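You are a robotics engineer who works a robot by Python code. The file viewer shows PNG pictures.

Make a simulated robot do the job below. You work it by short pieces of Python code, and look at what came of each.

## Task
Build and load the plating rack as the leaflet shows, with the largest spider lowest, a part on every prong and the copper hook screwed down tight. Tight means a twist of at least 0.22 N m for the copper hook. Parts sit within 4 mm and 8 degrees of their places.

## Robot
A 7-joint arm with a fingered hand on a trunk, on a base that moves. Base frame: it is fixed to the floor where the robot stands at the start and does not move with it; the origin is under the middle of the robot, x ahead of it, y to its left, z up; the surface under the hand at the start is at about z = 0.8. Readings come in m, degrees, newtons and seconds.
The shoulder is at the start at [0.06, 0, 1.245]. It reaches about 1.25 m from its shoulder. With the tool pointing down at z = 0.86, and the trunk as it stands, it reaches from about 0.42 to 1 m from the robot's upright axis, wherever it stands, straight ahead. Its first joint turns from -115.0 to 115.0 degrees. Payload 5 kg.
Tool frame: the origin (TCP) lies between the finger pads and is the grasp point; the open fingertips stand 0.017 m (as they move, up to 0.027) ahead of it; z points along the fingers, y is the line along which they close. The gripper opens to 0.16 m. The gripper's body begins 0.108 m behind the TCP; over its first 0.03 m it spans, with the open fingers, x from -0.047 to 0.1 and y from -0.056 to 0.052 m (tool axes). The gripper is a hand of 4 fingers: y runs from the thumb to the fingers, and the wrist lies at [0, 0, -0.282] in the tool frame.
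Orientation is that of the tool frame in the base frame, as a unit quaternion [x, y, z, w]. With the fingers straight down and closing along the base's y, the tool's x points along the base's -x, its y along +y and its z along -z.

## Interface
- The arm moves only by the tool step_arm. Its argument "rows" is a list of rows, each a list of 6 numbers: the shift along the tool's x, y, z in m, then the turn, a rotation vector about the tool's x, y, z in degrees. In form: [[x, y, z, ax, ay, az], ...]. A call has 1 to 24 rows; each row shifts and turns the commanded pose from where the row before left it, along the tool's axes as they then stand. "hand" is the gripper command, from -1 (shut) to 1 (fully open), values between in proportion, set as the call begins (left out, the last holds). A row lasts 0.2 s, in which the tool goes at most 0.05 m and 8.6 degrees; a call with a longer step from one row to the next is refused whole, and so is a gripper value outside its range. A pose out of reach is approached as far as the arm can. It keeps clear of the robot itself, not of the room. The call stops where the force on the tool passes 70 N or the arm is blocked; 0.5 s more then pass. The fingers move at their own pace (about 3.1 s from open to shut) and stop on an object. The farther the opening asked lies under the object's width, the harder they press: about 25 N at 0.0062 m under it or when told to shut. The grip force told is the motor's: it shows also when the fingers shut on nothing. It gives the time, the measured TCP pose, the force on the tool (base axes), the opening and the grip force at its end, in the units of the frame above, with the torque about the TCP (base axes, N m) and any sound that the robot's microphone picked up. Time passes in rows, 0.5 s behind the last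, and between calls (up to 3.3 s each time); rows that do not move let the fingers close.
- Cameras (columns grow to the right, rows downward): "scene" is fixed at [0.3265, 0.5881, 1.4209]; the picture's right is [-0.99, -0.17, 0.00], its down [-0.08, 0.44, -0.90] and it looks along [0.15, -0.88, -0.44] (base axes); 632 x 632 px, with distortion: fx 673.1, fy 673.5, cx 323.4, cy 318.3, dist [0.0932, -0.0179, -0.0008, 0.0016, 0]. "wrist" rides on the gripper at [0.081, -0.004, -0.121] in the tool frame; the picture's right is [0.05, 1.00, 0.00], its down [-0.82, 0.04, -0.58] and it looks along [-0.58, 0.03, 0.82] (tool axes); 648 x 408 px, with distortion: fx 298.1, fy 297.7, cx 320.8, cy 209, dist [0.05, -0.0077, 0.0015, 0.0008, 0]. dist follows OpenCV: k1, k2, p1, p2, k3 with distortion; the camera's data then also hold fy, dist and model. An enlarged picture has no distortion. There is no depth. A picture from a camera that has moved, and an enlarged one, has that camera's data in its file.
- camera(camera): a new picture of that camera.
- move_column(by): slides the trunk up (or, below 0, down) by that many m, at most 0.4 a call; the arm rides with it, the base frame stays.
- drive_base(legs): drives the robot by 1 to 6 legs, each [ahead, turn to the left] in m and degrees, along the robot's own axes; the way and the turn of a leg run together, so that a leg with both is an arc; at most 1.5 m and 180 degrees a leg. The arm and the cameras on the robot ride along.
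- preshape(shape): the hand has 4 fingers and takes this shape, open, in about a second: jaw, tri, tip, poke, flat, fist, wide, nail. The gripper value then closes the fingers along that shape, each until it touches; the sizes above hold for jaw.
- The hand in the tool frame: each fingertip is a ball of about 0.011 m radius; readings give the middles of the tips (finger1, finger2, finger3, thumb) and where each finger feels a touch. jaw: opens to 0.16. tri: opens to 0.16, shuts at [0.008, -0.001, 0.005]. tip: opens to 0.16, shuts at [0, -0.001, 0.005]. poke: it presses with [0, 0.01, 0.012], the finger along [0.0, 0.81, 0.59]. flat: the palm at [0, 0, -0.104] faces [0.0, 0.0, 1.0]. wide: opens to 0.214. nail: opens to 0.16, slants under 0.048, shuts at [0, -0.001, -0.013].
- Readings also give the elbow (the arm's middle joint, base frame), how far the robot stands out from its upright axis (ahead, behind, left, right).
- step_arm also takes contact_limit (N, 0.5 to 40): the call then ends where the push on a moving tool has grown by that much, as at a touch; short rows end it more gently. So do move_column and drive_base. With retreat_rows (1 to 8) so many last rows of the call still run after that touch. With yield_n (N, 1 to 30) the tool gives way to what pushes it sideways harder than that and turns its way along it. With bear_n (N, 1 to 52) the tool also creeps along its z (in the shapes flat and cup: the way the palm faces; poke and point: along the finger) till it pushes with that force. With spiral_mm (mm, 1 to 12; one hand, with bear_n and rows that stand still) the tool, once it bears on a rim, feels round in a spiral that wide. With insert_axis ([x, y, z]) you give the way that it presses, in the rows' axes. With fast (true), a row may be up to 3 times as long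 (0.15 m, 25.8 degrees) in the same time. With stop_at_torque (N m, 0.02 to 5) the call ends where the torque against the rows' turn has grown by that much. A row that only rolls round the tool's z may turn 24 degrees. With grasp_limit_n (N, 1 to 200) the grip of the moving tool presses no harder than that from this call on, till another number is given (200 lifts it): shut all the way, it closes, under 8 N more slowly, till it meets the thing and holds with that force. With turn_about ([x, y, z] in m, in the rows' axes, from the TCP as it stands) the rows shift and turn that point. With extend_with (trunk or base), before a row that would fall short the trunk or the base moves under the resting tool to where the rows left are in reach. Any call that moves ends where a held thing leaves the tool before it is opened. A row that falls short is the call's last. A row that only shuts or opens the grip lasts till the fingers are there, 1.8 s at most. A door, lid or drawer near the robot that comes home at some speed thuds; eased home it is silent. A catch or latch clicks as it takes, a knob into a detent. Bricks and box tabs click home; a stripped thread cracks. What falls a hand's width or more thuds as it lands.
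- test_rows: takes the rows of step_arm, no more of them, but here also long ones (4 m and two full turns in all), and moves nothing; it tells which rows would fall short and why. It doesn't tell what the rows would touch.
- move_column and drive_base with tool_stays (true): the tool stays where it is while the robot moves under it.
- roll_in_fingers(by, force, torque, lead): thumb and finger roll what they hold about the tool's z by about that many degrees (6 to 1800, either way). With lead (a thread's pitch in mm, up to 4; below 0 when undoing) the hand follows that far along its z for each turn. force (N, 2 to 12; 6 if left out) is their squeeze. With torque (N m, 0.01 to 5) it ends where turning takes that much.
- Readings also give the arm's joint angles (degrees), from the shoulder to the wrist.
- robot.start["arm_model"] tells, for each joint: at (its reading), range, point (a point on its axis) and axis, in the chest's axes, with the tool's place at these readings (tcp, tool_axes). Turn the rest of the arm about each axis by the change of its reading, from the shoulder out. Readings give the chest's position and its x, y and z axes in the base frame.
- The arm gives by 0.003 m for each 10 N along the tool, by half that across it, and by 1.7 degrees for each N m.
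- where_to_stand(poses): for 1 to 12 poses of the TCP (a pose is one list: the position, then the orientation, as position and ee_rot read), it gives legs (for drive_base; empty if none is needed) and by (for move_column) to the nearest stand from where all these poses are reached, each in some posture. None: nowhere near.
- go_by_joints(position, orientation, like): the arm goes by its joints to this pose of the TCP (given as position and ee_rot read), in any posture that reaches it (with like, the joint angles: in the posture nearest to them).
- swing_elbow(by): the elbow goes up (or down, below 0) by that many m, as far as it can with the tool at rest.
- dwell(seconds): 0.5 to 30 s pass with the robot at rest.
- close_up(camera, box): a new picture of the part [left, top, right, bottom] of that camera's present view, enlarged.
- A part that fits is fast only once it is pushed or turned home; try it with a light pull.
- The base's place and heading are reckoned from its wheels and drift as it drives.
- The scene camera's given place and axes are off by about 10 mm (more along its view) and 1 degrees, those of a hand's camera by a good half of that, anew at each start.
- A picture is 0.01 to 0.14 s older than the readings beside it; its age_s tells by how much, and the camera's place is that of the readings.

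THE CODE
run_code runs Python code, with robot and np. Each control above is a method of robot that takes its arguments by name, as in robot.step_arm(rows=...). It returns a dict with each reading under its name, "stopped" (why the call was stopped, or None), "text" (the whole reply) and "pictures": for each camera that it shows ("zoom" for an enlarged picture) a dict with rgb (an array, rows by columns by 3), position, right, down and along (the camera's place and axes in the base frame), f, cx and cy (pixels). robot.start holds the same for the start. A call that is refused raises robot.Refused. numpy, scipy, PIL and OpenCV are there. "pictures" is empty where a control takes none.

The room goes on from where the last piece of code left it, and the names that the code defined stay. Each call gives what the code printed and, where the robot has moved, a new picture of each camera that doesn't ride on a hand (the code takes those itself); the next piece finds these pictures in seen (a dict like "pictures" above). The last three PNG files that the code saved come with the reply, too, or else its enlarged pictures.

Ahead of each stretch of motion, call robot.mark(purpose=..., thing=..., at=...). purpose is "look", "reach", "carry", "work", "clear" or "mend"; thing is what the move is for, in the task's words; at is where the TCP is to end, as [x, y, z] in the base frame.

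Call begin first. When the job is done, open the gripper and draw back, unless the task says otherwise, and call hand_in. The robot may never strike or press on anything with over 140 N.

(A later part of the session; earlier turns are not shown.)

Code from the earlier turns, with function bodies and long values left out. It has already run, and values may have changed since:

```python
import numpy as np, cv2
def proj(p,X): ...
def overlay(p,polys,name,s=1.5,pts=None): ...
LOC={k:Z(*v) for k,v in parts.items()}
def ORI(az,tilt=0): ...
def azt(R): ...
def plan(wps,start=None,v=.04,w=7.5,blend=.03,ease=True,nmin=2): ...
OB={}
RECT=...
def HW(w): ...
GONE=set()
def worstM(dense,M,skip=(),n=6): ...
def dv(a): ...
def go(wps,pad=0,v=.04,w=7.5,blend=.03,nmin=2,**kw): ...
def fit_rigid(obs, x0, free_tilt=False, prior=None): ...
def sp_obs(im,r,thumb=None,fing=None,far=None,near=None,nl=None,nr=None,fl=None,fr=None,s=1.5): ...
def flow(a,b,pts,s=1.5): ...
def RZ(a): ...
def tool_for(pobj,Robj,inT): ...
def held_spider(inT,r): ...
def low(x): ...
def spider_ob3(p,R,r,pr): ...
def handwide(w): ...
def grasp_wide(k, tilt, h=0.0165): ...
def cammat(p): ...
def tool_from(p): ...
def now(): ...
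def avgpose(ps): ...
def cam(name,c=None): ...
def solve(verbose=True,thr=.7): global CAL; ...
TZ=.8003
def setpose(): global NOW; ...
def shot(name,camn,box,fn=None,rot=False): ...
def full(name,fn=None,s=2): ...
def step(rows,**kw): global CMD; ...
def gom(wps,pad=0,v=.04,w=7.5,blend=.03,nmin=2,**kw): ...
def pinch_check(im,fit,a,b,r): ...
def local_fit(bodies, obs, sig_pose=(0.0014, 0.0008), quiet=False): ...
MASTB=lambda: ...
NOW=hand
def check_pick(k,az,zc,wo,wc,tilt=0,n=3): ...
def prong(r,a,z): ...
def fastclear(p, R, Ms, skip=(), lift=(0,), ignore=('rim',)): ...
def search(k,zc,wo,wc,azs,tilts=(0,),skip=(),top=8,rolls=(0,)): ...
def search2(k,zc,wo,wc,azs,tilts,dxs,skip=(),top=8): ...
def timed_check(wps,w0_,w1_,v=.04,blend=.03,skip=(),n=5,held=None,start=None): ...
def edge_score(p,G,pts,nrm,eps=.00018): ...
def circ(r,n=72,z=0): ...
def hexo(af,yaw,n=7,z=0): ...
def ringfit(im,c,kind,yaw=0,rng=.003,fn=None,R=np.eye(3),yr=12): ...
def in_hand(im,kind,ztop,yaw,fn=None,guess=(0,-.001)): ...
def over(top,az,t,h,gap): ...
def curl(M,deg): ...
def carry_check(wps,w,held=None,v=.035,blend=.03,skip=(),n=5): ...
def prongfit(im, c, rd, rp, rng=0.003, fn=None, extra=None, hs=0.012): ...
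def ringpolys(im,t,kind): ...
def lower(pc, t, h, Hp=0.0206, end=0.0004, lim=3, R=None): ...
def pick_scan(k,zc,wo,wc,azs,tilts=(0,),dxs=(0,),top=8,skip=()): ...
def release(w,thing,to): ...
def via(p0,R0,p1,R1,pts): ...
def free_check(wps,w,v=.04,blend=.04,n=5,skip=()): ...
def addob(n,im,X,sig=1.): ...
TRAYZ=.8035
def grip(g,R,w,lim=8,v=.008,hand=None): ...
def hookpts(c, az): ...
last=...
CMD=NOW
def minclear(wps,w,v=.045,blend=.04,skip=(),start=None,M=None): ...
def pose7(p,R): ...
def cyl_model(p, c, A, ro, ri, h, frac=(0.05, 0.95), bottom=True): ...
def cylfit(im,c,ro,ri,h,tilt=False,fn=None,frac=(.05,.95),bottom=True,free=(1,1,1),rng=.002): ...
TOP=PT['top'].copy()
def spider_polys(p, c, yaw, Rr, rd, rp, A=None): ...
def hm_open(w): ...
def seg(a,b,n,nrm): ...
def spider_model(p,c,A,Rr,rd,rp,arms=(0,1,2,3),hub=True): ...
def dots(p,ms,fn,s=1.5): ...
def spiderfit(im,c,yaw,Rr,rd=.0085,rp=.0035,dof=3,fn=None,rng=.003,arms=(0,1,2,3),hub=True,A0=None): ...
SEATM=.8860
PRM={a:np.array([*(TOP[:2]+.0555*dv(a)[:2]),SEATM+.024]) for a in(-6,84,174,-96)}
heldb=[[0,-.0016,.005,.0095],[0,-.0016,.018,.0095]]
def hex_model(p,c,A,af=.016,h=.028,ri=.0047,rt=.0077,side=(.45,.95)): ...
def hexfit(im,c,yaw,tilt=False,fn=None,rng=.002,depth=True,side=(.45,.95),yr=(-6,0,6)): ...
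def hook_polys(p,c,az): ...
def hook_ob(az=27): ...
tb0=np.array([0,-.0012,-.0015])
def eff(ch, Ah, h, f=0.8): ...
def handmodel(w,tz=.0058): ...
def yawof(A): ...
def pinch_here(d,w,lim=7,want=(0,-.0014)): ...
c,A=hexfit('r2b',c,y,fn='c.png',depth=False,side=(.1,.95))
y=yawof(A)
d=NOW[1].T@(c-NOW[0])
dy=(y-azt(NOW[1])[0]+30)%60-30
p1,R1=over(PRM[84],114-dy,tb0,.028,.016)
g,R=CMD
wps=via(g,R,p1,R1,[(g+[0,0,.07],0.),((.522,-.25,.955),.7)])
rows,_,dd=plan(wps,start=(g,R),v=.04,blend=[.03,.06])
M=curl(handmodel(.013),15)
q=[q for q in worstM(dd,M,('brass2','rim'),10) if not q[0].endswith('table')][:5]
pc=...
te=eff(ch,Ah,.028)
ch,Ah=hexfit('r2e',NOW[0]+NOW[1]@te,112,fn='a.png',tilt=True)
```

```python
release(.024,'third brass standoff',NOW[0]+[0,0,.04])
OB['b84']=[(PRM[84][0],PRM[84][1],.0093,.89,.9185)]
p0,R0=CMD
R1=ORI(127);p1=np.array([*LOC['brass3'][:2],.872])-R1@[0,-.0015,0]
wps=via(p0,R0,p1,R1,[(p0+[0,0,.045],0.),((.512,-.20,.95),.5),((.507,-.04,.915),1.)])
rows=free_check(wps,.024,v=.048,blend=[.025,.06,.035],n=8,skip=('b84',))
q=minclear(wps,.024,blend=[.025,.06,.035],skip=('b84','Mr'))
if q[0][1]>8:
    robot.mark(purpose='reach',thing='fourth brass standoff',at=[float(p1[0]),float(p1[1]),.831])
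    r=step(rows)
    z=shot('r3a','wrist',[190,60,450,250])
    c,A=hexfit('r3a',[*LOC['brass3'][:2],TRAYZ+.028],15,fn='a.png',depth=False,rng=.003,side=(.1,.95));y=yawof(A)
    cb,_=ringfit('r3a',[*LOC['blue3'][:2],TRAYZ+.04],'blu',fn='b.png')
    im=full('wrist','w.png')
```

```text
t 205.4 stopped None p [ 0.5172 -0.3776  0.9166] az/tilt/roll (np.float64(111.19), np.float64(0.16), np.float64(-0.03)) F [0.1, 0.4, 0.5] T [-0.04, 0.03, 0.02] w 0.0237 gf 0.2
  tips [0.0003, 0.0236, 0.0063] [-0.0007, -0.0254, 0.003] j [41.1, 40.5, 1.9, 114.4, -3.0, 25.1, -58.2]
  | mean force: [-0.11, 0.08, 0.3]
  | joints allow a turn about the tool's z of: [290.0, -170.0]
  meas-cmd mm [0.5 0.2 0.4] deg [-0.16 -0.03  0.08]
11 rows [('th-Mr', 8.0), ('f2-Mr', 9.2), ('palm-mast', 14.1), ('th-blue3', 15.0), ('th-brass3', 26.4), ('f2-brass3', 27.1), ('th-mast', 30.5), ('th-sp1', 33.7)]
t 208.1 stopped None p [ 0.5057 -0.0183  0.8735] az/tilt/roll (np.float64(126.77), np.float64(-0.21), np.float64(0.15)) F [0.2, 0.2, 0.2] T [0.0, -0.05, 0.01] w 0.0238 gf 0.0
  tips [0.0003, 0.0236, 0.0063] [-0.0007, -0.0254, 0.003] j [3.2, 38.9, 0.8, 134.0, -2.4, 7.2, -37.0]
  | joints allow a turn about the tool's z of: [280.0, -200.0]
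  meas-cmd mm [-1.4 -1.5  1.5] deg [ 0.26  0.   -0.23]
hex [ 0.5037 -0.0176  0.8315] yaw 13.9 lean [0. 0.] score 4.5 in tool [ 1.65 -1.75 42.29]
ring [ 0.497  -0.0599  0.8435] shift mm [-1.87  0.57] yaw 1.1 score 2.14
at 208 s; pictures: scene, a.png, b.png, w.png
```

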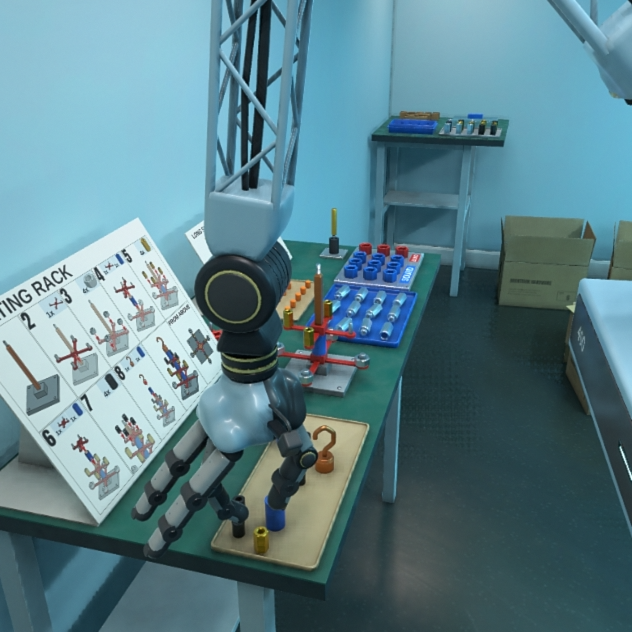

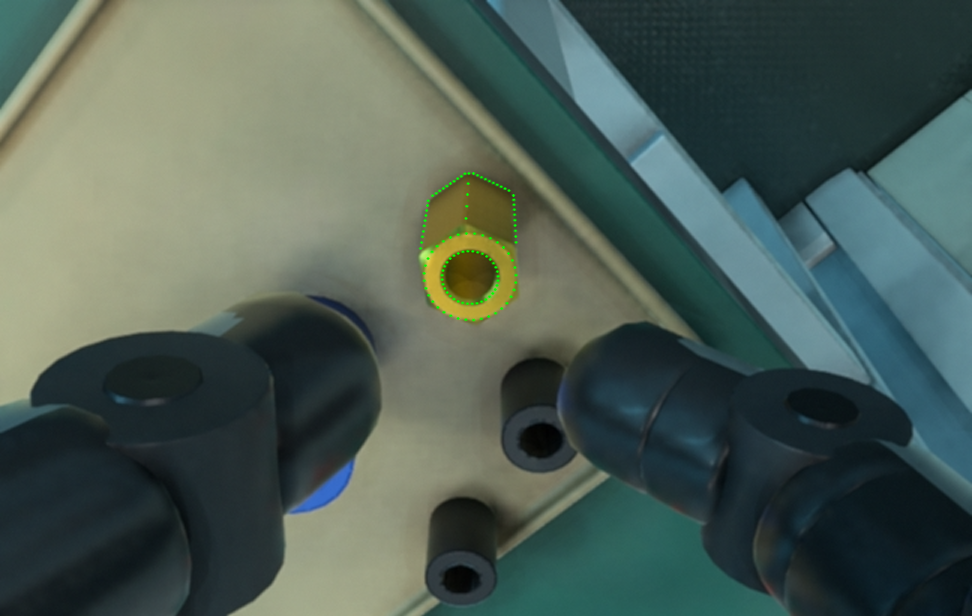

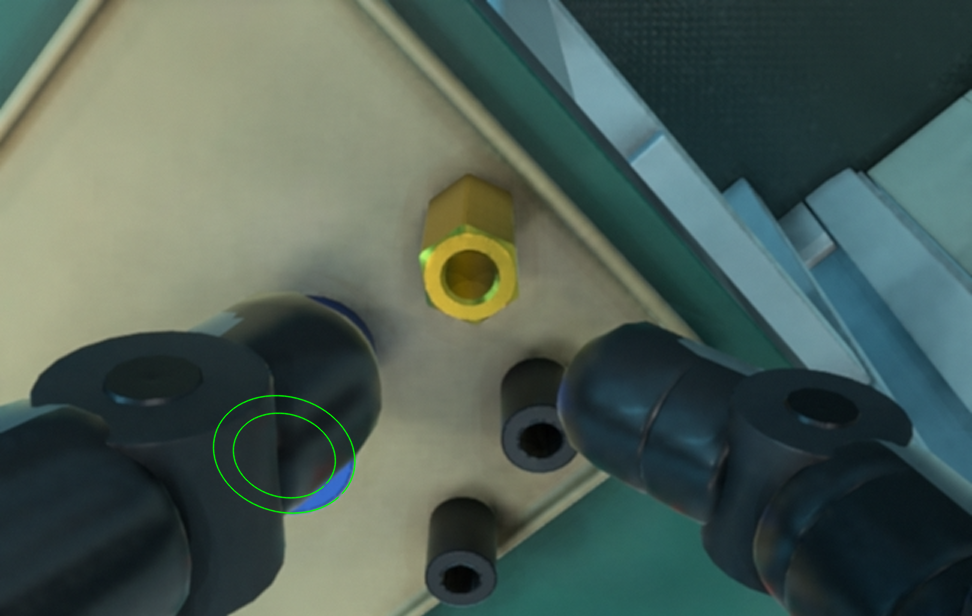

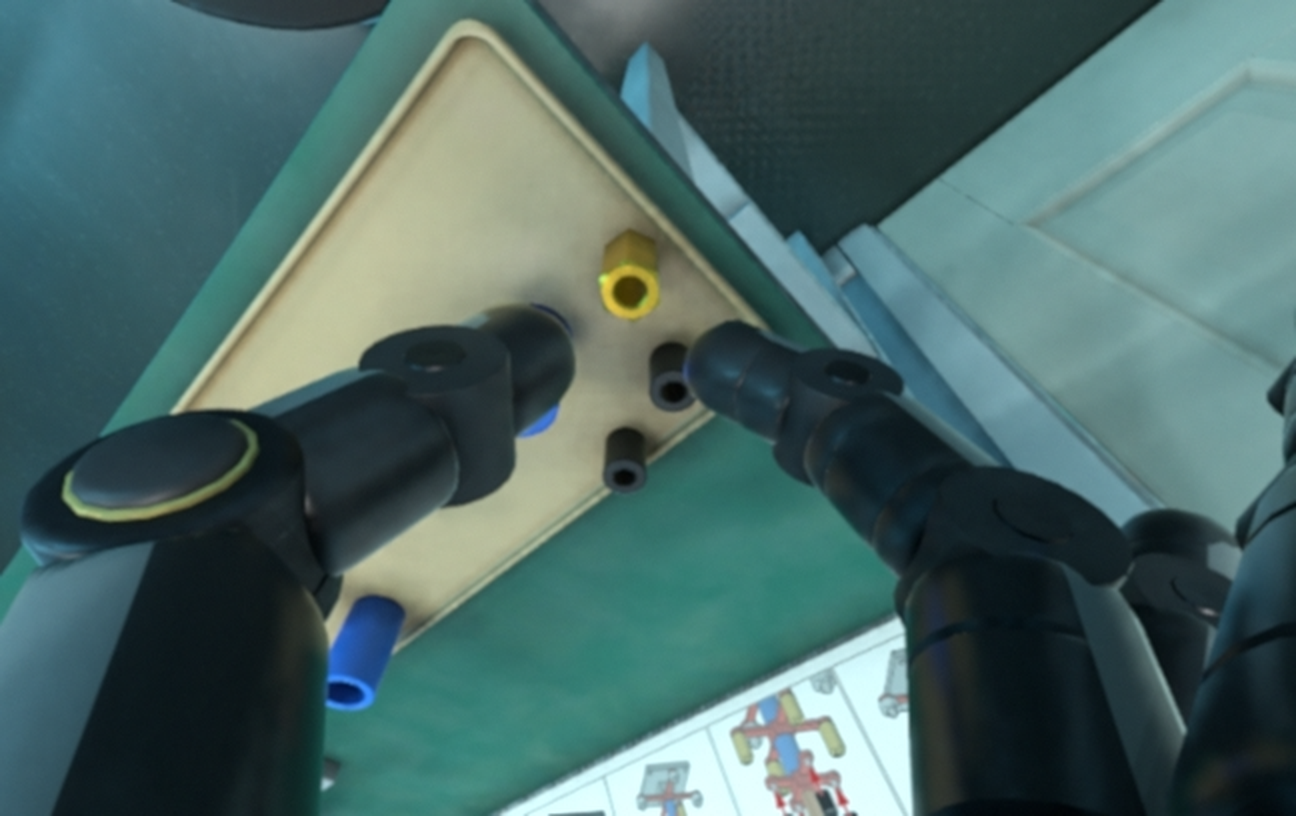

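```python
def touching(): return any(t is not None for t in last.get('touch',[]))
R=ORI(127.5);g=np.array([c[0],c[1],.8305])-R@[0,-.0012,0]
r=gom([(g+[0,0,.025],R),(g,R)],v=.016,blend=.008)
z=shot('r3b','wrist',[250,100,390,230])
c,A=hexfit('r3b',c,y,fn='c.png',depth=True,side=(.1,.95));y=yawof(A);d=NOW[1].T@(c-NOW[0])
dy=(y-azt(NOW[1])[0]+30)%60-30
p1,R1=over(PRM[174],174-dy,tb0,.028,.016);g,R=CMD
wps=via(g,R,p1,R1,[(g+[0,0,.075],0.),((.45,-.24,.957),.85),((.445,-.40,.955),1.)])
rows,_,dd=plan(wps,start=(g,R),v=.04,blend=[.03,.06,.02]);M=curl(handmodel(.013),15);M['held']=np.array(heldb)
q=[q for q in worstM(dd,M,('brass3','rim'),10) if not q[0].endswith('table')][:5];print(len(rows),q,dy)
if q[0][1]>3 and np.hypot(d[0],d[1]+.0014)<.003 and not touching():
    robot.mark(purpose='carry',thing='fourth brass standoff',at=[float(v) for v in p1-[0,0,.036]])
    r=pinch_here(d,.004)
    if last['grip_width']>.010 and last['gripper_force']>3:
        r=go(wps,v=.04,blend=[.03,.06,.02])
        GONE.add('brass3');OB.pop('brass3',None)
        z=shot('r3c','wrist',[250,80,390,230])
        ch,Ah=hexfit('r3c',NOW[0]+NOW[1]@tb0,174,fn='a.png',tilt=True)
        pc=prongfit('r3c',PRM[174]-[0,0,.020],.0085,.0035,fn='b.png',rng=.004);print(ch-Ah[:,2]*.028-pc)
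```

```text
t 209.4 stopped None p [ 0.5061 -0.0143  0.8284] az/tilt/roll (np.float64(127.79), np.float64(0.1), np.float64(-0.21)) F [0.4, 0.0, -0.2] T [0.01, 0.02, 0.03] w 0.0238 gf 0.2
  tips [0.0003, 0.0236, 0.0063] [-0.0007, -0.0254, 0.003] j [1.7, 44.7, -0.1, 132.7, -3.0, 2.6, -36.6]
  | joints allow a turn about the tool's z of: [290.0, -210.0]
  meas-cmd mm [ 0.5  1.5 -0.3] deg [0.04 0.2  0.08]
hex [ 0.5044 -0.016   0.8306] yaw 12.5 lean [0. 0.] score 4.85 in tool [ 0.24 -2.61 -1.75]
14 [('th-blue3', 6.4), ('held-Mr', 15.0), ('f2-blk4', 19.6), ('held-blue3', 22.2), ('held-blk4', 23.9)] 4.700381848773574
t 211.3 stopped None p [ 0.5063 -0.0164  0.8287] az/tilt/roll (np.float64(127.79), np.float64(0.2), np.float64(-0.16)) F [-0.5, 0.1, 1.2] T [0.01, -0.01, 0.03] w 0.0116 gf 6.7
  tips [-0.0002, 0.017, 0.0059] [-0.0004, -0.0176, 0.0047] j [1.8, 44.8, -0.1, 132.8, -3.0, 2.4, -36.7]
  | touch: [-, [-0.0016, 0.0094, 0.0053], -, [0.0013, -0.007, 0.0042]]
  | joints allow a turn about the tool's z of: [290.0, -210.0]
  meas-cmd mm [ 1.8 -0.1 -0. ] deg [-0.01  0.1   0.08]
t 214.6 stopped None p [ 0.4572 -0.427   0.9517] az/tilt/roll (np.float64(168.98), np.float64(-0.0), np.float64(0.0)) F [-0.6, -0.1, -0.5] T [0.03, 0.0, 0.02] w 0.0113 gf 7.4
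  tips [-0.0002, 0.017, 0.0059] [0.0005, -0.0171, 0.0042] j [62.8, 38.1, 19.1, 116.0, -23.9, 29.8, -105.5]
  | touch: [-, [-0.0006, 0.0081, 0.0069], -, [0.0005, -0.0072, 0.0056]]
  | joints allow a turn about the tool's z of: [350.0, -100.0]
  meas-cmd mm [ 1.3  0.7 -0.8] deg [-0.   -0.   -0.32]
hex [ 0.456  -0.4272  0.9553] yaw 171.9 lean [-0.44  1.93] score 5.55 in tool [ 0.09  0.47 -3.53]
prong [ 0.4545 -0.4282  0.89  ] shift mm [-1.18  0.69] score 5.68
[0.0017 0.0001 0.0373]
at 215 s; pictures: scene, c.png, a.png, b.png
```

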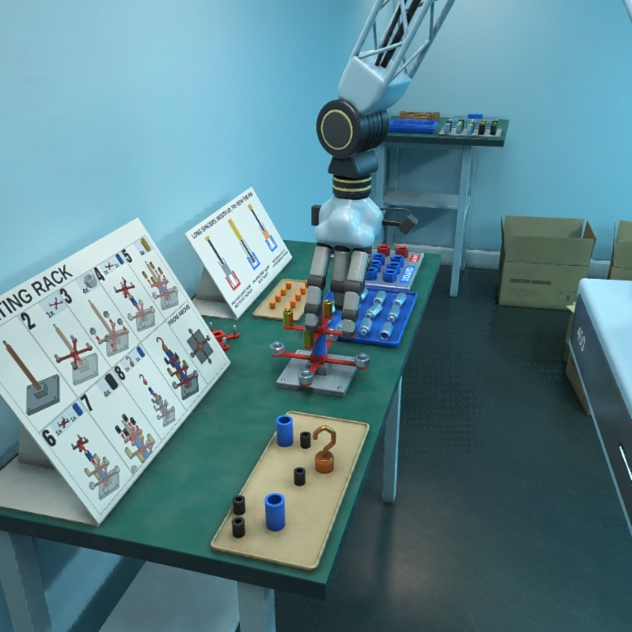

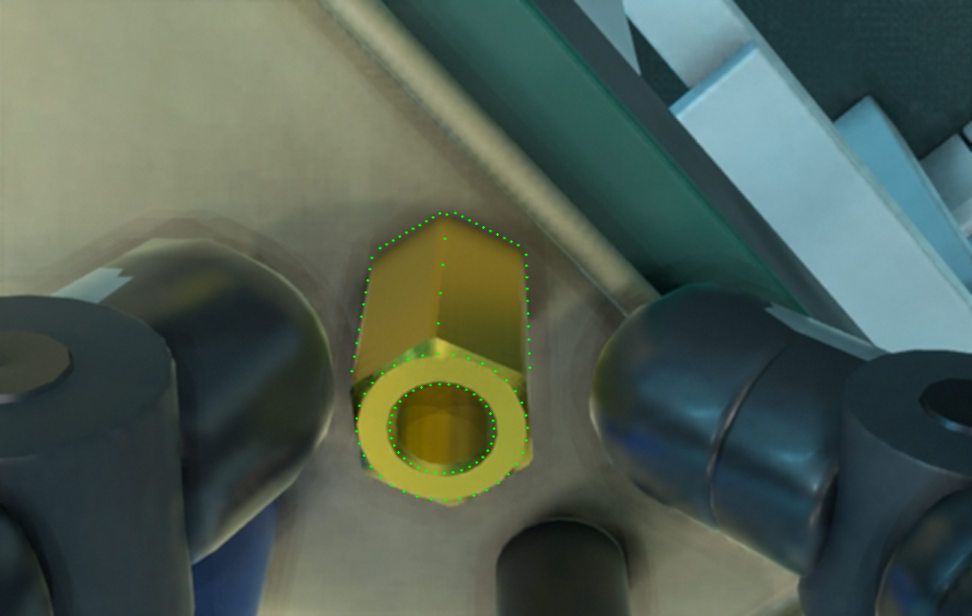

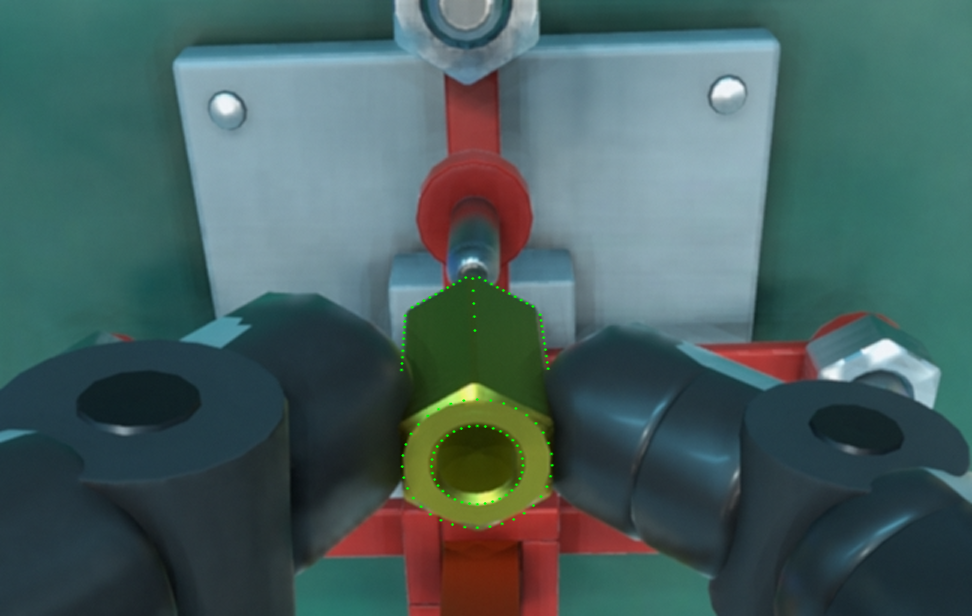

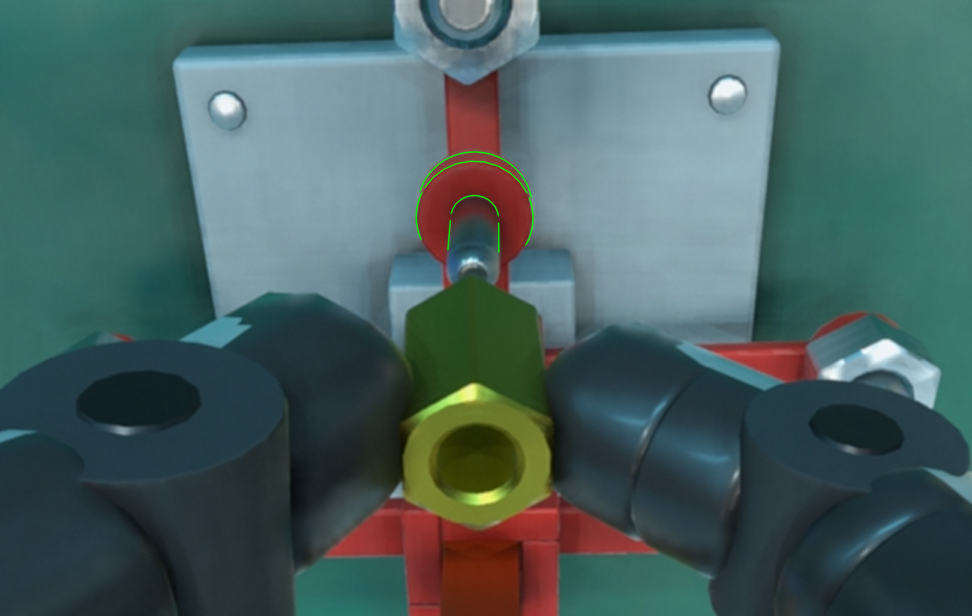

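```python
te=eff(ch,Ah,.028);print(te)
r=lower(pc-.0002*dv(169),te,.028,Hp=.020,end=0,lim=3)
z=shot('r3e','wrist',[250,100,390,230])
ch,Ah=hexfit('r3e',NOW[0]+NOW[1]@te,172,fn='a.png',tilt=True)
OB['b174']=[(PRM[174][0],PRM[174][1],.0093,.89,.9185)]
HOOK=np.array([.4572,-.1798,0]);OB['hook']=hook_ob()
def scan1(k,zc,wo,wc,skip=(),step_=10,tilt=0):
    Mo=handmodel(wo);Mh=curl(handmodel(wc),7);Mf=curl(handmodel(wc),15);o=[]
    for az in range(-120,221,step_):
        R=ORI(az,tilt);g=np.array([LOC[k][0],LOC[k][1],zc])-R@[0,0,.005]
        o.append((az,int(min(fastclear(g,R,[Mo,Mh],skip=(k,)+skip)[0],fastclear(g+[0,0,.008],R,[Mf],skip=(k,)+skip)[0]))))
    print(k,skip,' '.join('%d:%d'%q for q in o if q[1]>3))
scan1('blue2',TRAYZ+.032,.034,.021);scan1('blue3',TRAYZ+.032,.034,.021)
for sk in(('blue2',),('blue3',)):
    for k in('blk1','blk2','blk3','blk4'): scan1(k,TRAYZ+.0155,.024,.013,sk)
```

```text
[-0.0002 -0.0002 -0.0035]
t 217.2 stopped None p [ 0.4545 -0.4289  0.9149] az/tilt/roll (np.float64(168.98), np.float64(0.01), np.float64(-0.11)) F [-0.7, 0.4, 1.6] T [0.0, 0.0, 0.01] w 0.0113 gf 6.5
  tips [-0.0002, 0.017, 0.0059] [0.0005, -0.0171, 0.0042] j [61.1, 41.4, 16.9, 115.9, -25.7, 26.2, -104.0]
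  | mean force: [-1.13, 0.26, 1.57]
  | touch: [-, [-0.0013, 0.0093, 0.006], -, [0.0006, -0.0066, 0.0038]]
  | joints allow a turn about the tool's z of: [360.0, -100.0]
  meas-cmd mm [ 0.  -0.9 -0.3] deg [-0.11  0.01 -0.32]
hex [ 0.4546 -0.4288  0.9182] yaw 174.7 lean [-0.59  1.16] score 5.4 in tool [-0.21  0.26 -2.92]
blue2 () -60:4 -50:8 -40:11 -30:4 30:9 40:6 130:7 140:10 150:13 160:17 170:19 180:9 190:4
blue3 () -120:9 -110:8 -100:8 -90:8 -80:4 -20:4 10:4 20:14 30:22 40:17 50:14 60:11 70:10 80:10 90:10 100:7 110:5 120:5 130:5 140:8 150:11 160:15 170:20 180:24 190:27 200:25 210:20 220:15
blk1 ('blue2',) -90:10 -80:11 -70:11 -60:11 -50:11 -40:11 -30:11 -20:11 80:11 90:11 100:11 110:11 120:11 130:11 140:11 150:11 180:4
blk2 ('blue2',) -120:11 -110:11 -100:11 -90:10 -80:5 10:6 40:11 50:11 60:11 70:11 80:11 90:8 220:11
blk3 ('blue2',) -40:5 110:7 120:11 130:11 140:11 150:9 160:4
blk4 ('blue2',) -120:6 -110:11 -100:6 60:8 70:10 80:4
blk1 ('blue3',) -30:4 -20:8 150:6 180:4
blk2 ('blue3',) -120:11 -110:11 -100:11 -90:10 -80:5 70:11 80:11 90:8 190:4 200:8 210:11 220:11
blk3 ('blue3',) -120:8 -110:11 -100:11 -90:11 -80:11 -40:5 60:6 70:11 80:11 90:11 100:11 110:11 120:11 130:11 140:11 150:9 160:4
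blk4 ('blue3',) -120:6 -110:11 -100:11 -90:11 -80:11 -70:11 -60:11 -30:7 60:8 70:11 80:11 90:11 100:11 110:11 120:11 130:11 140:11 150:7
at 217 s; pictures: scene, a.png
```

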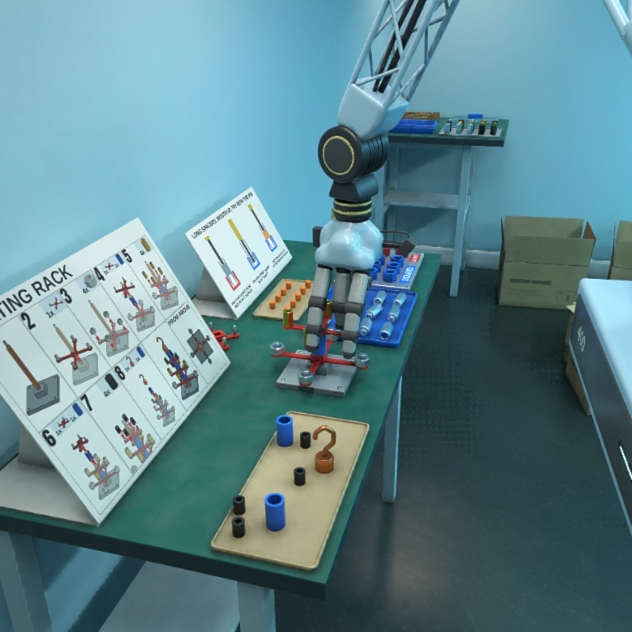

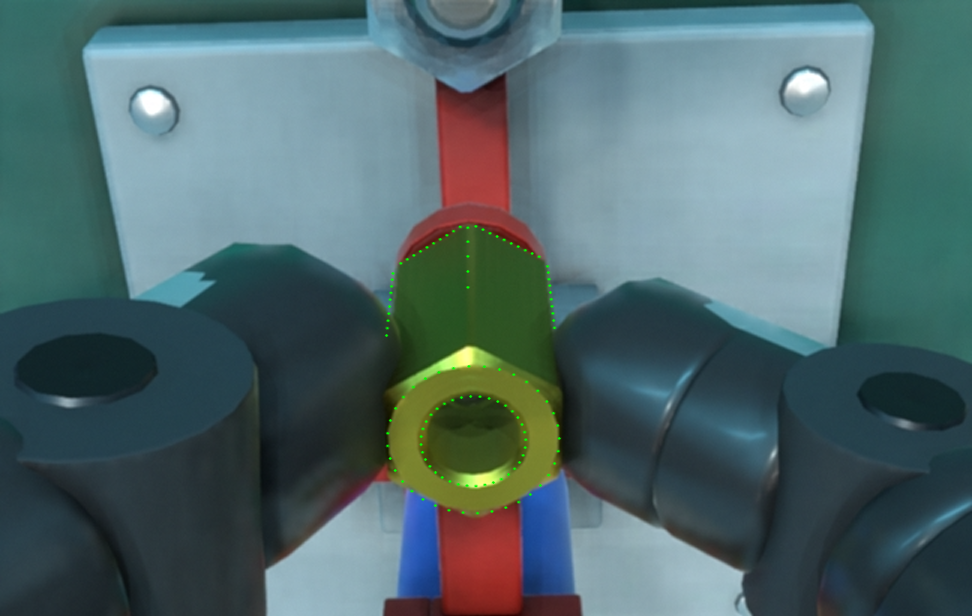

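```python
release(.026,'fourth brass standoff',NOW[0]+[0,0,.04])
p0,R0=CMD
R1=ORI(165);p1=np.array([*LOC['blue2'][:2],.882])-R1@[0,-.0013,0]
wps=via(p0,R0,p1,R1,[(p0+[0,0,.045],0.),((.45,-.35,.96),.3),((.52,-.24,.925),1.)])
rows=free_check(wps,.034,v=.045,blend=[.025,.04,.03],n=8,skip=('b174',))
q=minclear(wps,.034,blend=[.025,.04,.03],skip=('b174','Mr'))
if q[0][1]>8:
    robot.mark(purpose='reach',thing='second blue spacer',at=[float(p1[0]),float(p1[1]),.840])
    r=step(rows,hand=HW(.035))
    z=shot('b2a','wrist',[220,60,420,220])
    c,A=cylfit('b2a',[*LOC['blue2'][:2],TRAYZ+.040],.0123,.0088,.04,fn='a.png',rng=.003);print(NOW[1].T@(c-NOW[0]))
zs=shot('ss','scene',[190,305,260,365]);p=cam('ss')
cs,As=spiderfit('ss',[*LOC['S'][:2],TZ],39.3,.036,rd=.0085,rp=.0033,fn='b.png',rng=.004)
print(RECT)
```

```text
t 219.1 stopped None p [ 0.4549 -0.4289  0.9145] az/tilt/roll (np.float64(168.98), np.float64(0.13), np.float64(-0.1)) F [0.1, 0.5, 0.8] T [0.01, 0.01, 0.02] w 0.024 gf 0.2
  tips [-0.0001, 0.024, 0.0067] [0.0001, -0.0258, 0.0052] j [61.1, 41.4, 16.8, 115.9, -25.7, 26.2, -104.0]
  | mean force: [-0.24, -0.08, 0.42]
  | joints allow a turn about the tool's z of: [360.0, -100.0]
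  meas-cmd mm [ 0.4 -0.9 -0.7] deg [-0.12 -0.1  -0.32]
8 rows [('th-Mr', 12.9), ('f2-Mr', 14.2), ('palm-mast', 16.0), ('th-blue2', 25.4), ('f2-blue2', 26.0), ('f3-mast', 29.0), ('f2-b84', 33.6), ('f3-b84', 34.6)]
t 221.3 stopped None p [ 0.5255 -0.2268  0.8807] az/tilt/roll (np.float64(165.07), np.float64(-0.13), np.float64(0.1)) F [0.0, 0.5, 0.6] T [-0.01, 0.01, 0.02] w 0.0327 gf 0.1
  tips [-0.0004, 0.0284, 0.0068] [-0.0002, -0.0309, 0.0051] j [35.1, 41.1, 10.5, 124.4, -25.0, 16.6, -78.1]
  | joints allow a turn about the tool's z of: [340.0, -130.0]
  meas-cmd mm [-0.1  1.1 -1.3] deg [0.13 0.1  0.07]
cyl [ 0.5234 -0.2287  0.8454] x [ 0.05 -0.98 -2.48] axis [0. 0.] score 6.07
[ 0.0022 -0.0013  0.0357]
spider [ 0.7263 -0.5247  0.8003] yaw 39.54 lean [0. 0.] score 4.0
{'leaf': (array([ 0.7181, -0.0279,  0.8035]), array([-0.0417, -0.419 , -0.0001]), array([ 0.151 , -0.0151,  0.2646])), 'card': (array([ 0.719, -0.625,  0.8  ]), array([-0.035, -0.372,  0.   ]), array([ 0.09 , -0.009,  0.17 ]))}
at 221 s; pictures: scene, a.png, b.png
```

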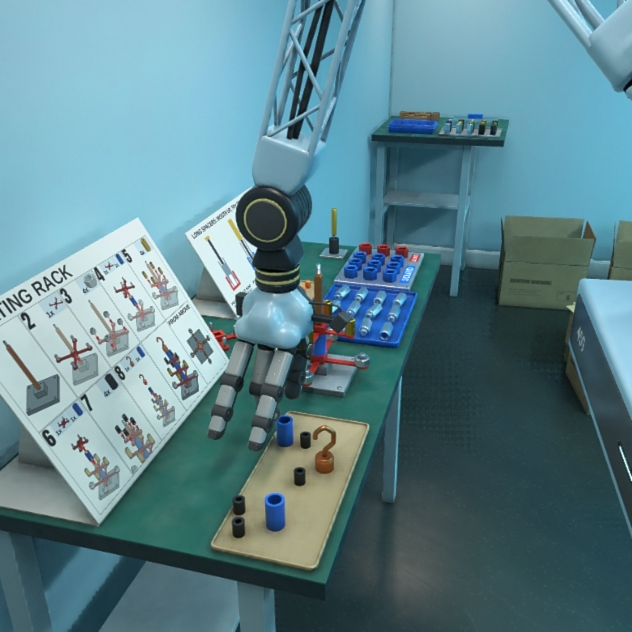

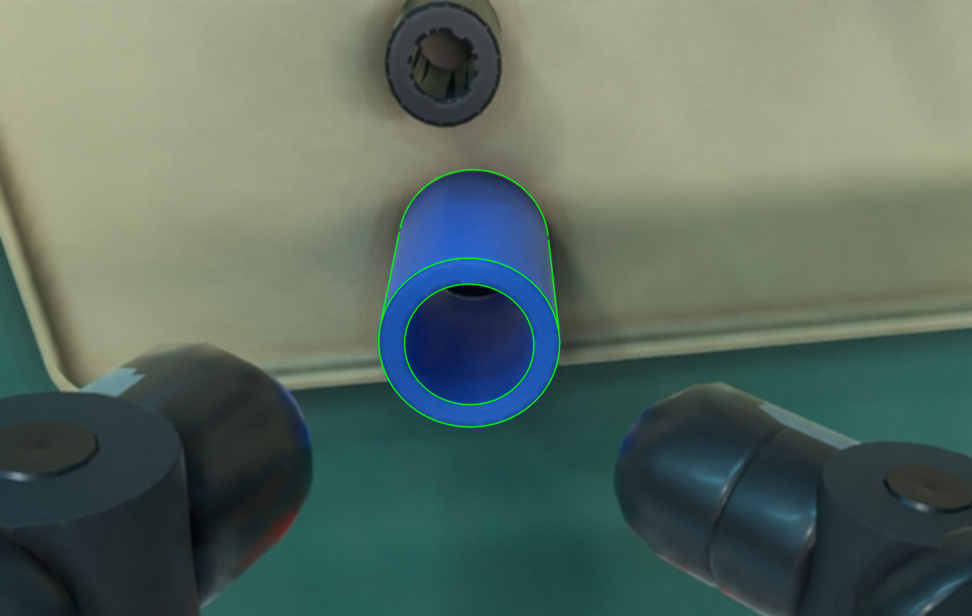

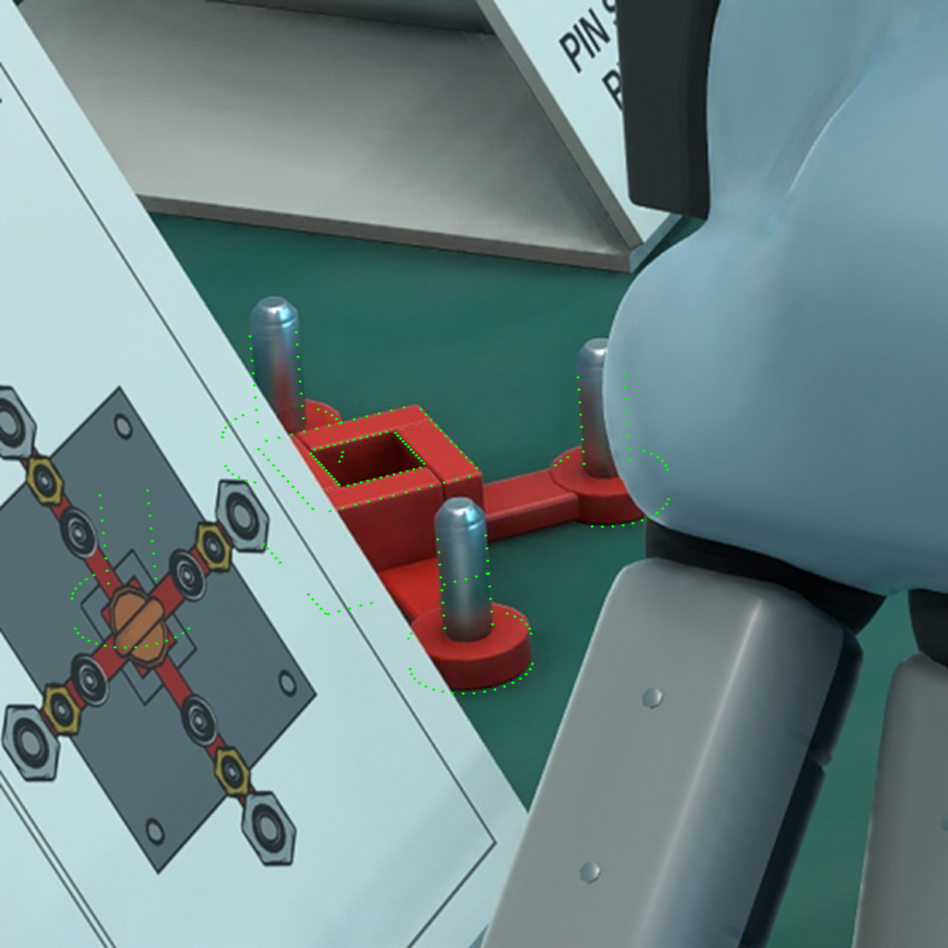

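```python
LOC['S']=np.array([.7263,-.5247,.8163])
def hm_open2(w):
    M=hm_open(w);H=handmodel(.05);M['f1']=H['f1'];M['f3']=H['f3']
    M['th']=np.vstack([M['th'],[[s*.007,-w/2-.0215,.017,.001] for s in(-1,1)]]);return M
# the feet behind the two cards
RECT['leaffoot']=(np.array([.7181,-.0279,.8035]),np.array([-.0417,-.419,0]),np.array([.16,-.016,0]))
RECT['cardfoot']=(np.array([.719,-.625,.8035]),np.array([-.035,-.372,0]),np.array([.12,-.011,0]))
for az in(39.4,129.4,219.4,-50.6):
    R=ORI(az);g=np.array([*LOC['S'][:2],.8222])-R@[0,-.001,0]
    for M in(hm_open2(.090),curl(hm_open2(.078),15)):
        print(az,[q for q in worstM(([g+[0,0,z] for z in(0,.02,.05,.1,.15,.2)],[R]*6),M,('S',),10) if not q[0].endswith('table')][:5])
    print(robot.where_to_stand(poses=[pose7(g,R)])['text'])
```

```text
39.4 [('cam-leaf', -12.0), ('f3-card', -9.5), ('th-leaf', 11.4), ('palm-leaf', 13.3), ('th-leaffoot', 18.3)]
39.4 [('cam-leaf', -12.0), ('f3-card', 0.6), ('f3-cardfoot', 3.7), ('palm-leaf', 13.3), ('th-leaf', 14.0)]
legs: [[0.0, -45.0], [0.1061, 0.0], [0.0, 45.0]]
by: 0.0
129.4 [('f1-leaf', -12.9), ('palm-leaf', 4.9), ('f2-leaf', 5.6), ('f3-leaf', 6.3), ('f1-leaffoot', 19.2)]
129.4 [('f1-leaf', -11.7), ('f1-leaffoot', 0.1), ('palm-leaf', 4.9), ('f2-leaf', 6.6), ('f3-leaffoot', 12.0)]
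legs: [[0.0, -45.0], [0.1061, 0.0], [0.0, 45.0]]
by: 0.0
219.4 [('f3-leaf', 3.8), ('f1-n-6', 7.3), ('f2-leaf', 10.5), ('f1-Lr', 10.6), ('palm-leaf', 13.6)]
219.4 [('f3-leaf', -12.6), ('f3-leaffoot', 0.1), ('f2-leaf', 12.8), ('palm-leaf', 13.6), ('f2-leaffoot', 25.2)]
legs: [[0.0, -45.0], [0.1061, 0.0], [0.0, 45.0]]
by: 0.0
-50.6 [('th-leaf', 2.2), ('palm-leaf', 6.8), ('th-leaffoot', 18.2), ('cam-card', 23.6), ('arm-leaf', 42.5)]
-50.6 [('th-leaf', 2.3), ('palm-leaf', 6.8), ('th-leaffoot', 22.4), ('cam-card', 23.6), ('f1-cardfoot', 39.5)]
legs: [[0.0, -45.0], [0.1061, 0.0], [0.0, 45.0]]
by: 0.0
at 221 s; pictures: scene
```

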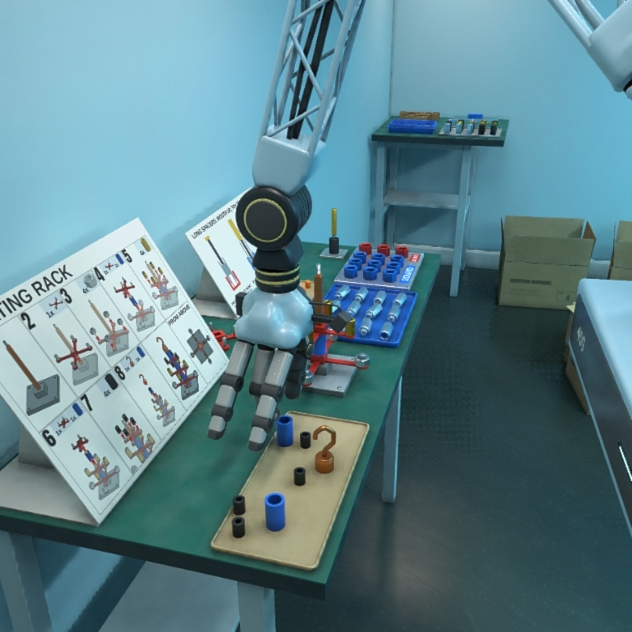

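```python
for az in(219.4,-50.6):
  for tl in(0,10,20,30):
    R=ORI(az,tl);g=np.array([*LOC['S'][:2],.8172])-R@[0,-.001,.005]
    o=[]
    for z in(0,.02,.05,.1):
        q=min(([q for q in worstM(([g+[0,0,z]],[R]),M,('S',),10) if not q[0].startswith(('th-table','f2-table'))][0] for M in(hm_open2(.090),curl(hm_open2(.078),15))),key=lambda x:x[1]);o.append(q)
    print(az,tl,o)
def rows_to(p,R,start=None,n=6):
    s=CMD if start is None else start;return plan([(p,R)],start=s,v=1,w=30,ease=False,nmin=n)[0]
for az,tl in((219.4,0),(219.4,20),(-50.6,0),(-50.6,10)):
    R=ORI(az,tl);g=np.array([*LOC['S'][:2],.8172])-R@[0,-.001,.005]
    wp=[(np.array([.52,-.43,1.06]),ORI(165 if az>100 else 80)),(np.array([.68,-.53,1.0]),ORI(az if az>100 else -20,tl)),(g,R)]
    rows=plan(wp,start=CMD,v=.2,w=25,ease=False)[0];print(az,tl,len(rows),robot.test_rows(rows=rows)['text'])
im=full('scene','s.png');p=cam(im) if isinstance(im,str) else im
zs=shot('ls','scene',[120,200,300,400]);p=cam('ls');o,a,b=RECT['leaf'];o2,a2,b2=RECT['card']
overlay(p,[proj(p,np.array([o,o+a,o+a+b,o+b])),proj(p,np.array([o2+a2,o2,o2+b2,o2+a2+b2]))],'s.png')
```

```text
219.4 0 [('f3-leaf', -12.6), ('f3-leaf', -4.9), ('f3-leaf', 8.2), ('f3-leaf', 33.1)]
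219.4 10 [('f3-leaf', -12.1), ('f3-leaf', -2.1), ('f3-leaf', 12.8), ('f1-b-6', 34.0)]
219.4 20 [('f3-leaf', -8.8), ('f3-leaf', 1.2), ('f3-leaf', 16.1), ('f1-b-6', 31.3)]
219.4 30 [('f1-table', -10.3), ('f1-n-6', 3.8), ('f1-Lr', 16.2), ('f1-b-6', 30.8)]
-50.6 0 [('f1-table', 4.6), ('palm-leaf', 14.5), ('th-leaf', 18.4), ('th-leaf', 2.2)]
-50.6 10 [('cam-card', -2.9), ('cam-card', 2.3), ('cam-card', 14.6), ('th-leaf', 12.5)]
-50.6 20 [('f1-table', -5.6), ('cam-card', -3.7), ('cam-card', -9.7), ('cam-card', 22.6)]
-50.6 30 [('f1-table', -10.3), ('cam-card', -3.3), ('cam-card', -4.3), ('cam-card', -2.5)]
219.4 0 5 every row is in reach
fingertips at the last pose, as now bent (base frame): [[0.624, -0.447, 0.837], [0.708, -0.502, 0.815], [0.669, -0.408, 0.837], [0.745, -0.548, 0.817]]
219.4 20 5 every row is in reach
fingertips at the last pose, as now bent (base frame): [[0.62, -0.45, 0.825], [0.708, -0.502, 0.815], [0.663, -0.414, 0.846], [0.745, -0.548, 0.817]]
-50.6 0 9 every row is in reach
fingertips at the last pose, as now bent (base frame): [[0.648, -0.627, 0.837], [0.704, -0.543, 0.815], [0.61, -0.582, 0.837], [0.749, -0.506, 0.817]]
-50.6 10 9 every row is in reach
fingertips at the last pose, as now bent (base frame): [[0.651, -0.63, 0.831], [0.704, -0.543, 0.815], [0.612, -0.585, 0.842], [0.749, -0.506, 0.817]]
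at 221 s; pictures: scene, s.png
```

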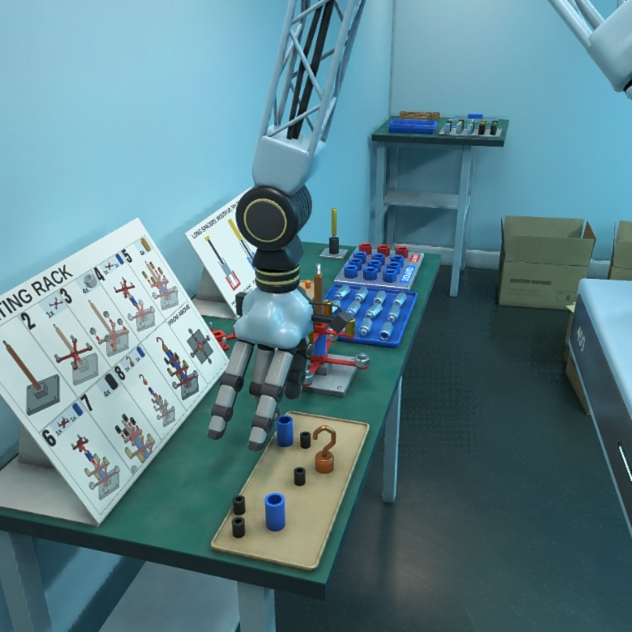

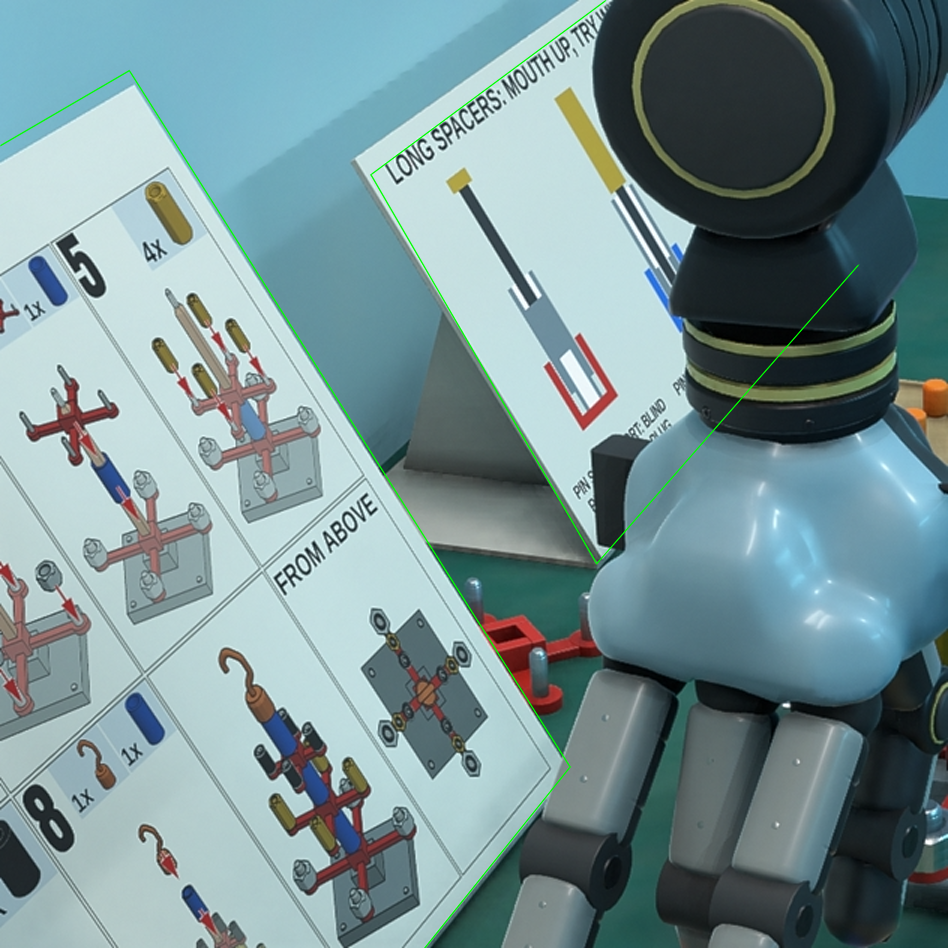

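```python
R=ORI(165);g=np.array([c[0]+.0003,c[1],.8405])-R@[0,-.0013,0]
r=gom([(g,R)],v=.016)
z=shot('b2b','wrist',[230,90,410,240])
c,A=cylfit('b2b',c,.0123,.0088,.04,fn='c.png',frac=(.5,.95));d=NOW[1].T@(c-NOW[0]);print(d)
if np.hypot(d[0],d[1]+.0014)<.003 and not touching():
    tb=np.array([0,-.0014,d[2]])
    R1=ORI(75);p1=TOP+[0,0,.012+.040]-R1@tb
    robot.mark(purpose='carry',thing='second blue spacer',at=[float(v) for v in p1-[0,0,.12]])
    r=pinch_here(d,.012,lim=9)
    if last['grip_width']>.017 and last['gripper_force']>3:
        p0,R0=CMD
        wps=via(p0,R0,p1,R1,[(p0+[0,0,.06],0.),((.52,-.30,1.068),.7)])
        held=[[0,-.0014,tb[2]+s,.0125] for s in(.0125,.02,.0275)]+[[.009*np.cos(a),-.0014+.009*np.sin(a),tb[2]+.037,.003] for a in np.arange(0,6.28,.785)]
        rows=carry_check(wps,.022,held=held,v=.038,blend=.05,skip=('blue2','rim'),n=6)
        r=go(wps,v=.038,blend=.05)
        GONE.add('blue2');OB.pop('blue2',None)
        z=shot('b2c','wrist',[230,60,410,240])
        cc,A=cylfit('b2c',NOW[0]+NOW[1]@tb,.0123,.0088,.040,frac=(.55,.95),tilt=True)
        tb=NOW[1].T@(cc-NOW[0]);print(tb)
        p=cam('b2c');dots(p,cyl_model(p,cc,A,.0123,.0088,.04)+cyl_model(p,TOP,np.eye(3),.004,0,.016)+spider_model(p,np.array([*TOP[:2],SEATM]),RZ(-6),.0555,.0085,.0035),'a.png')
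        zs=shot('b2s','scene',[285,205,355,305]);p=cam('b2s')
        dots(p,cyl_model(p,cc,A,.0123,.0088,.04)+cyl_model(p,TOP,np.eye(3),.004,0,.016),'b.png')
```

```text
t 222.5 stopped None p [ 0.5248 -0.2285  0.8404] az/tilt/roll (np.float64(165.07), np.float64(-0.13), np.float64(0.1)) F [0.2, -0.1, 0.5] T [0.0, -0.06, -0.01] w 0.0327 gf 0.1
  tips [-0.0004, 0.0284, 0.0068] [-0.0002, -0.0309, 0.0051] j [33.0, 45.6, 7.8, 123.5, -26.2, 12.6, -76.8]
  | joints allow a turn about the tool's z of: [340.0, -140.0]
  meas-cmd mm [ 0.9 -1.2 -1. ] deg [0.18 0.24 0.1 ]
cyl [ 0.5237 -0.2281  0.844 ] x [-0.61 -0.65  1.22] axis [0. 0.] score 6.43
[ 0.001   0.     -0.0026]
t 223.8 stopped None p [ 0.5241 -0.226   0.8414] az/tilt/roll (np.float64(165.07), np.float64(-0.13), np.float64(0.1)) F [-0.5, 0.3, 0.9] T [-0.01, 0.0, -0.03] w 0.0203 gf 8.7
  tips [0.0, 0.0197, 0.0065] [0.0008, -0.0223, 0.0041] j [32.6, 45.5, 7.6, 123.7, -26.2, 12.4, -76.6]
  | touch: [-, [0.0006, 0.0123, 0.0059], -, [-0.0017, -0.0122, 0.0039]]
  | joints allow a turn about the tool's z of: [340.0, -140.0]
  meas-cmd mm [ 0.8 -0.3 -0. ] deg [0.18 0.24 0.1 ]
16 rows [('held-blk1', 9.7), ('held-mast', 12.0), ('th-blk1', 16.8), ('f1-blk2', 23.0)]
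t 227.5 stopped None p [ 0.5135 -0.436   1.0599] az/tilt/roll (np.float64(75.05), np.float64(-0.0), np.float64(0.0)) F [-0.7, 0.4, -0.8] T [-0.03, 0.02, 0.02] w 0.0203 gf 8.9
  tips [0.0, 0.0197, 0.0065] [0.0008, -0.0223, 0.0041] j [40.0, 30.3, -4.8, 107.8, 3.6, 42.1, -31.8]
  | touch: [-, [0.0013, 0.0123, 0.0062], -, [-0.0023, -0.0113, 0.0041]]
  | joints allow a turn about the tool's z of: [250.0, -190.0]
  meas-cmd mm [ 1.2 -0.9  0.3] deg [-0.   -0.    0.05]
cyl [ 0.5136 -0.4364  1.0642] x [-0.94  1.27 -0.9   0.69  0.64] axis [ 0.64 -0.69] score 6.1
[-0.0006 -0.0005 -0.0041]
at 227 s; pictures: scene, c.png, a.png, b.png
```

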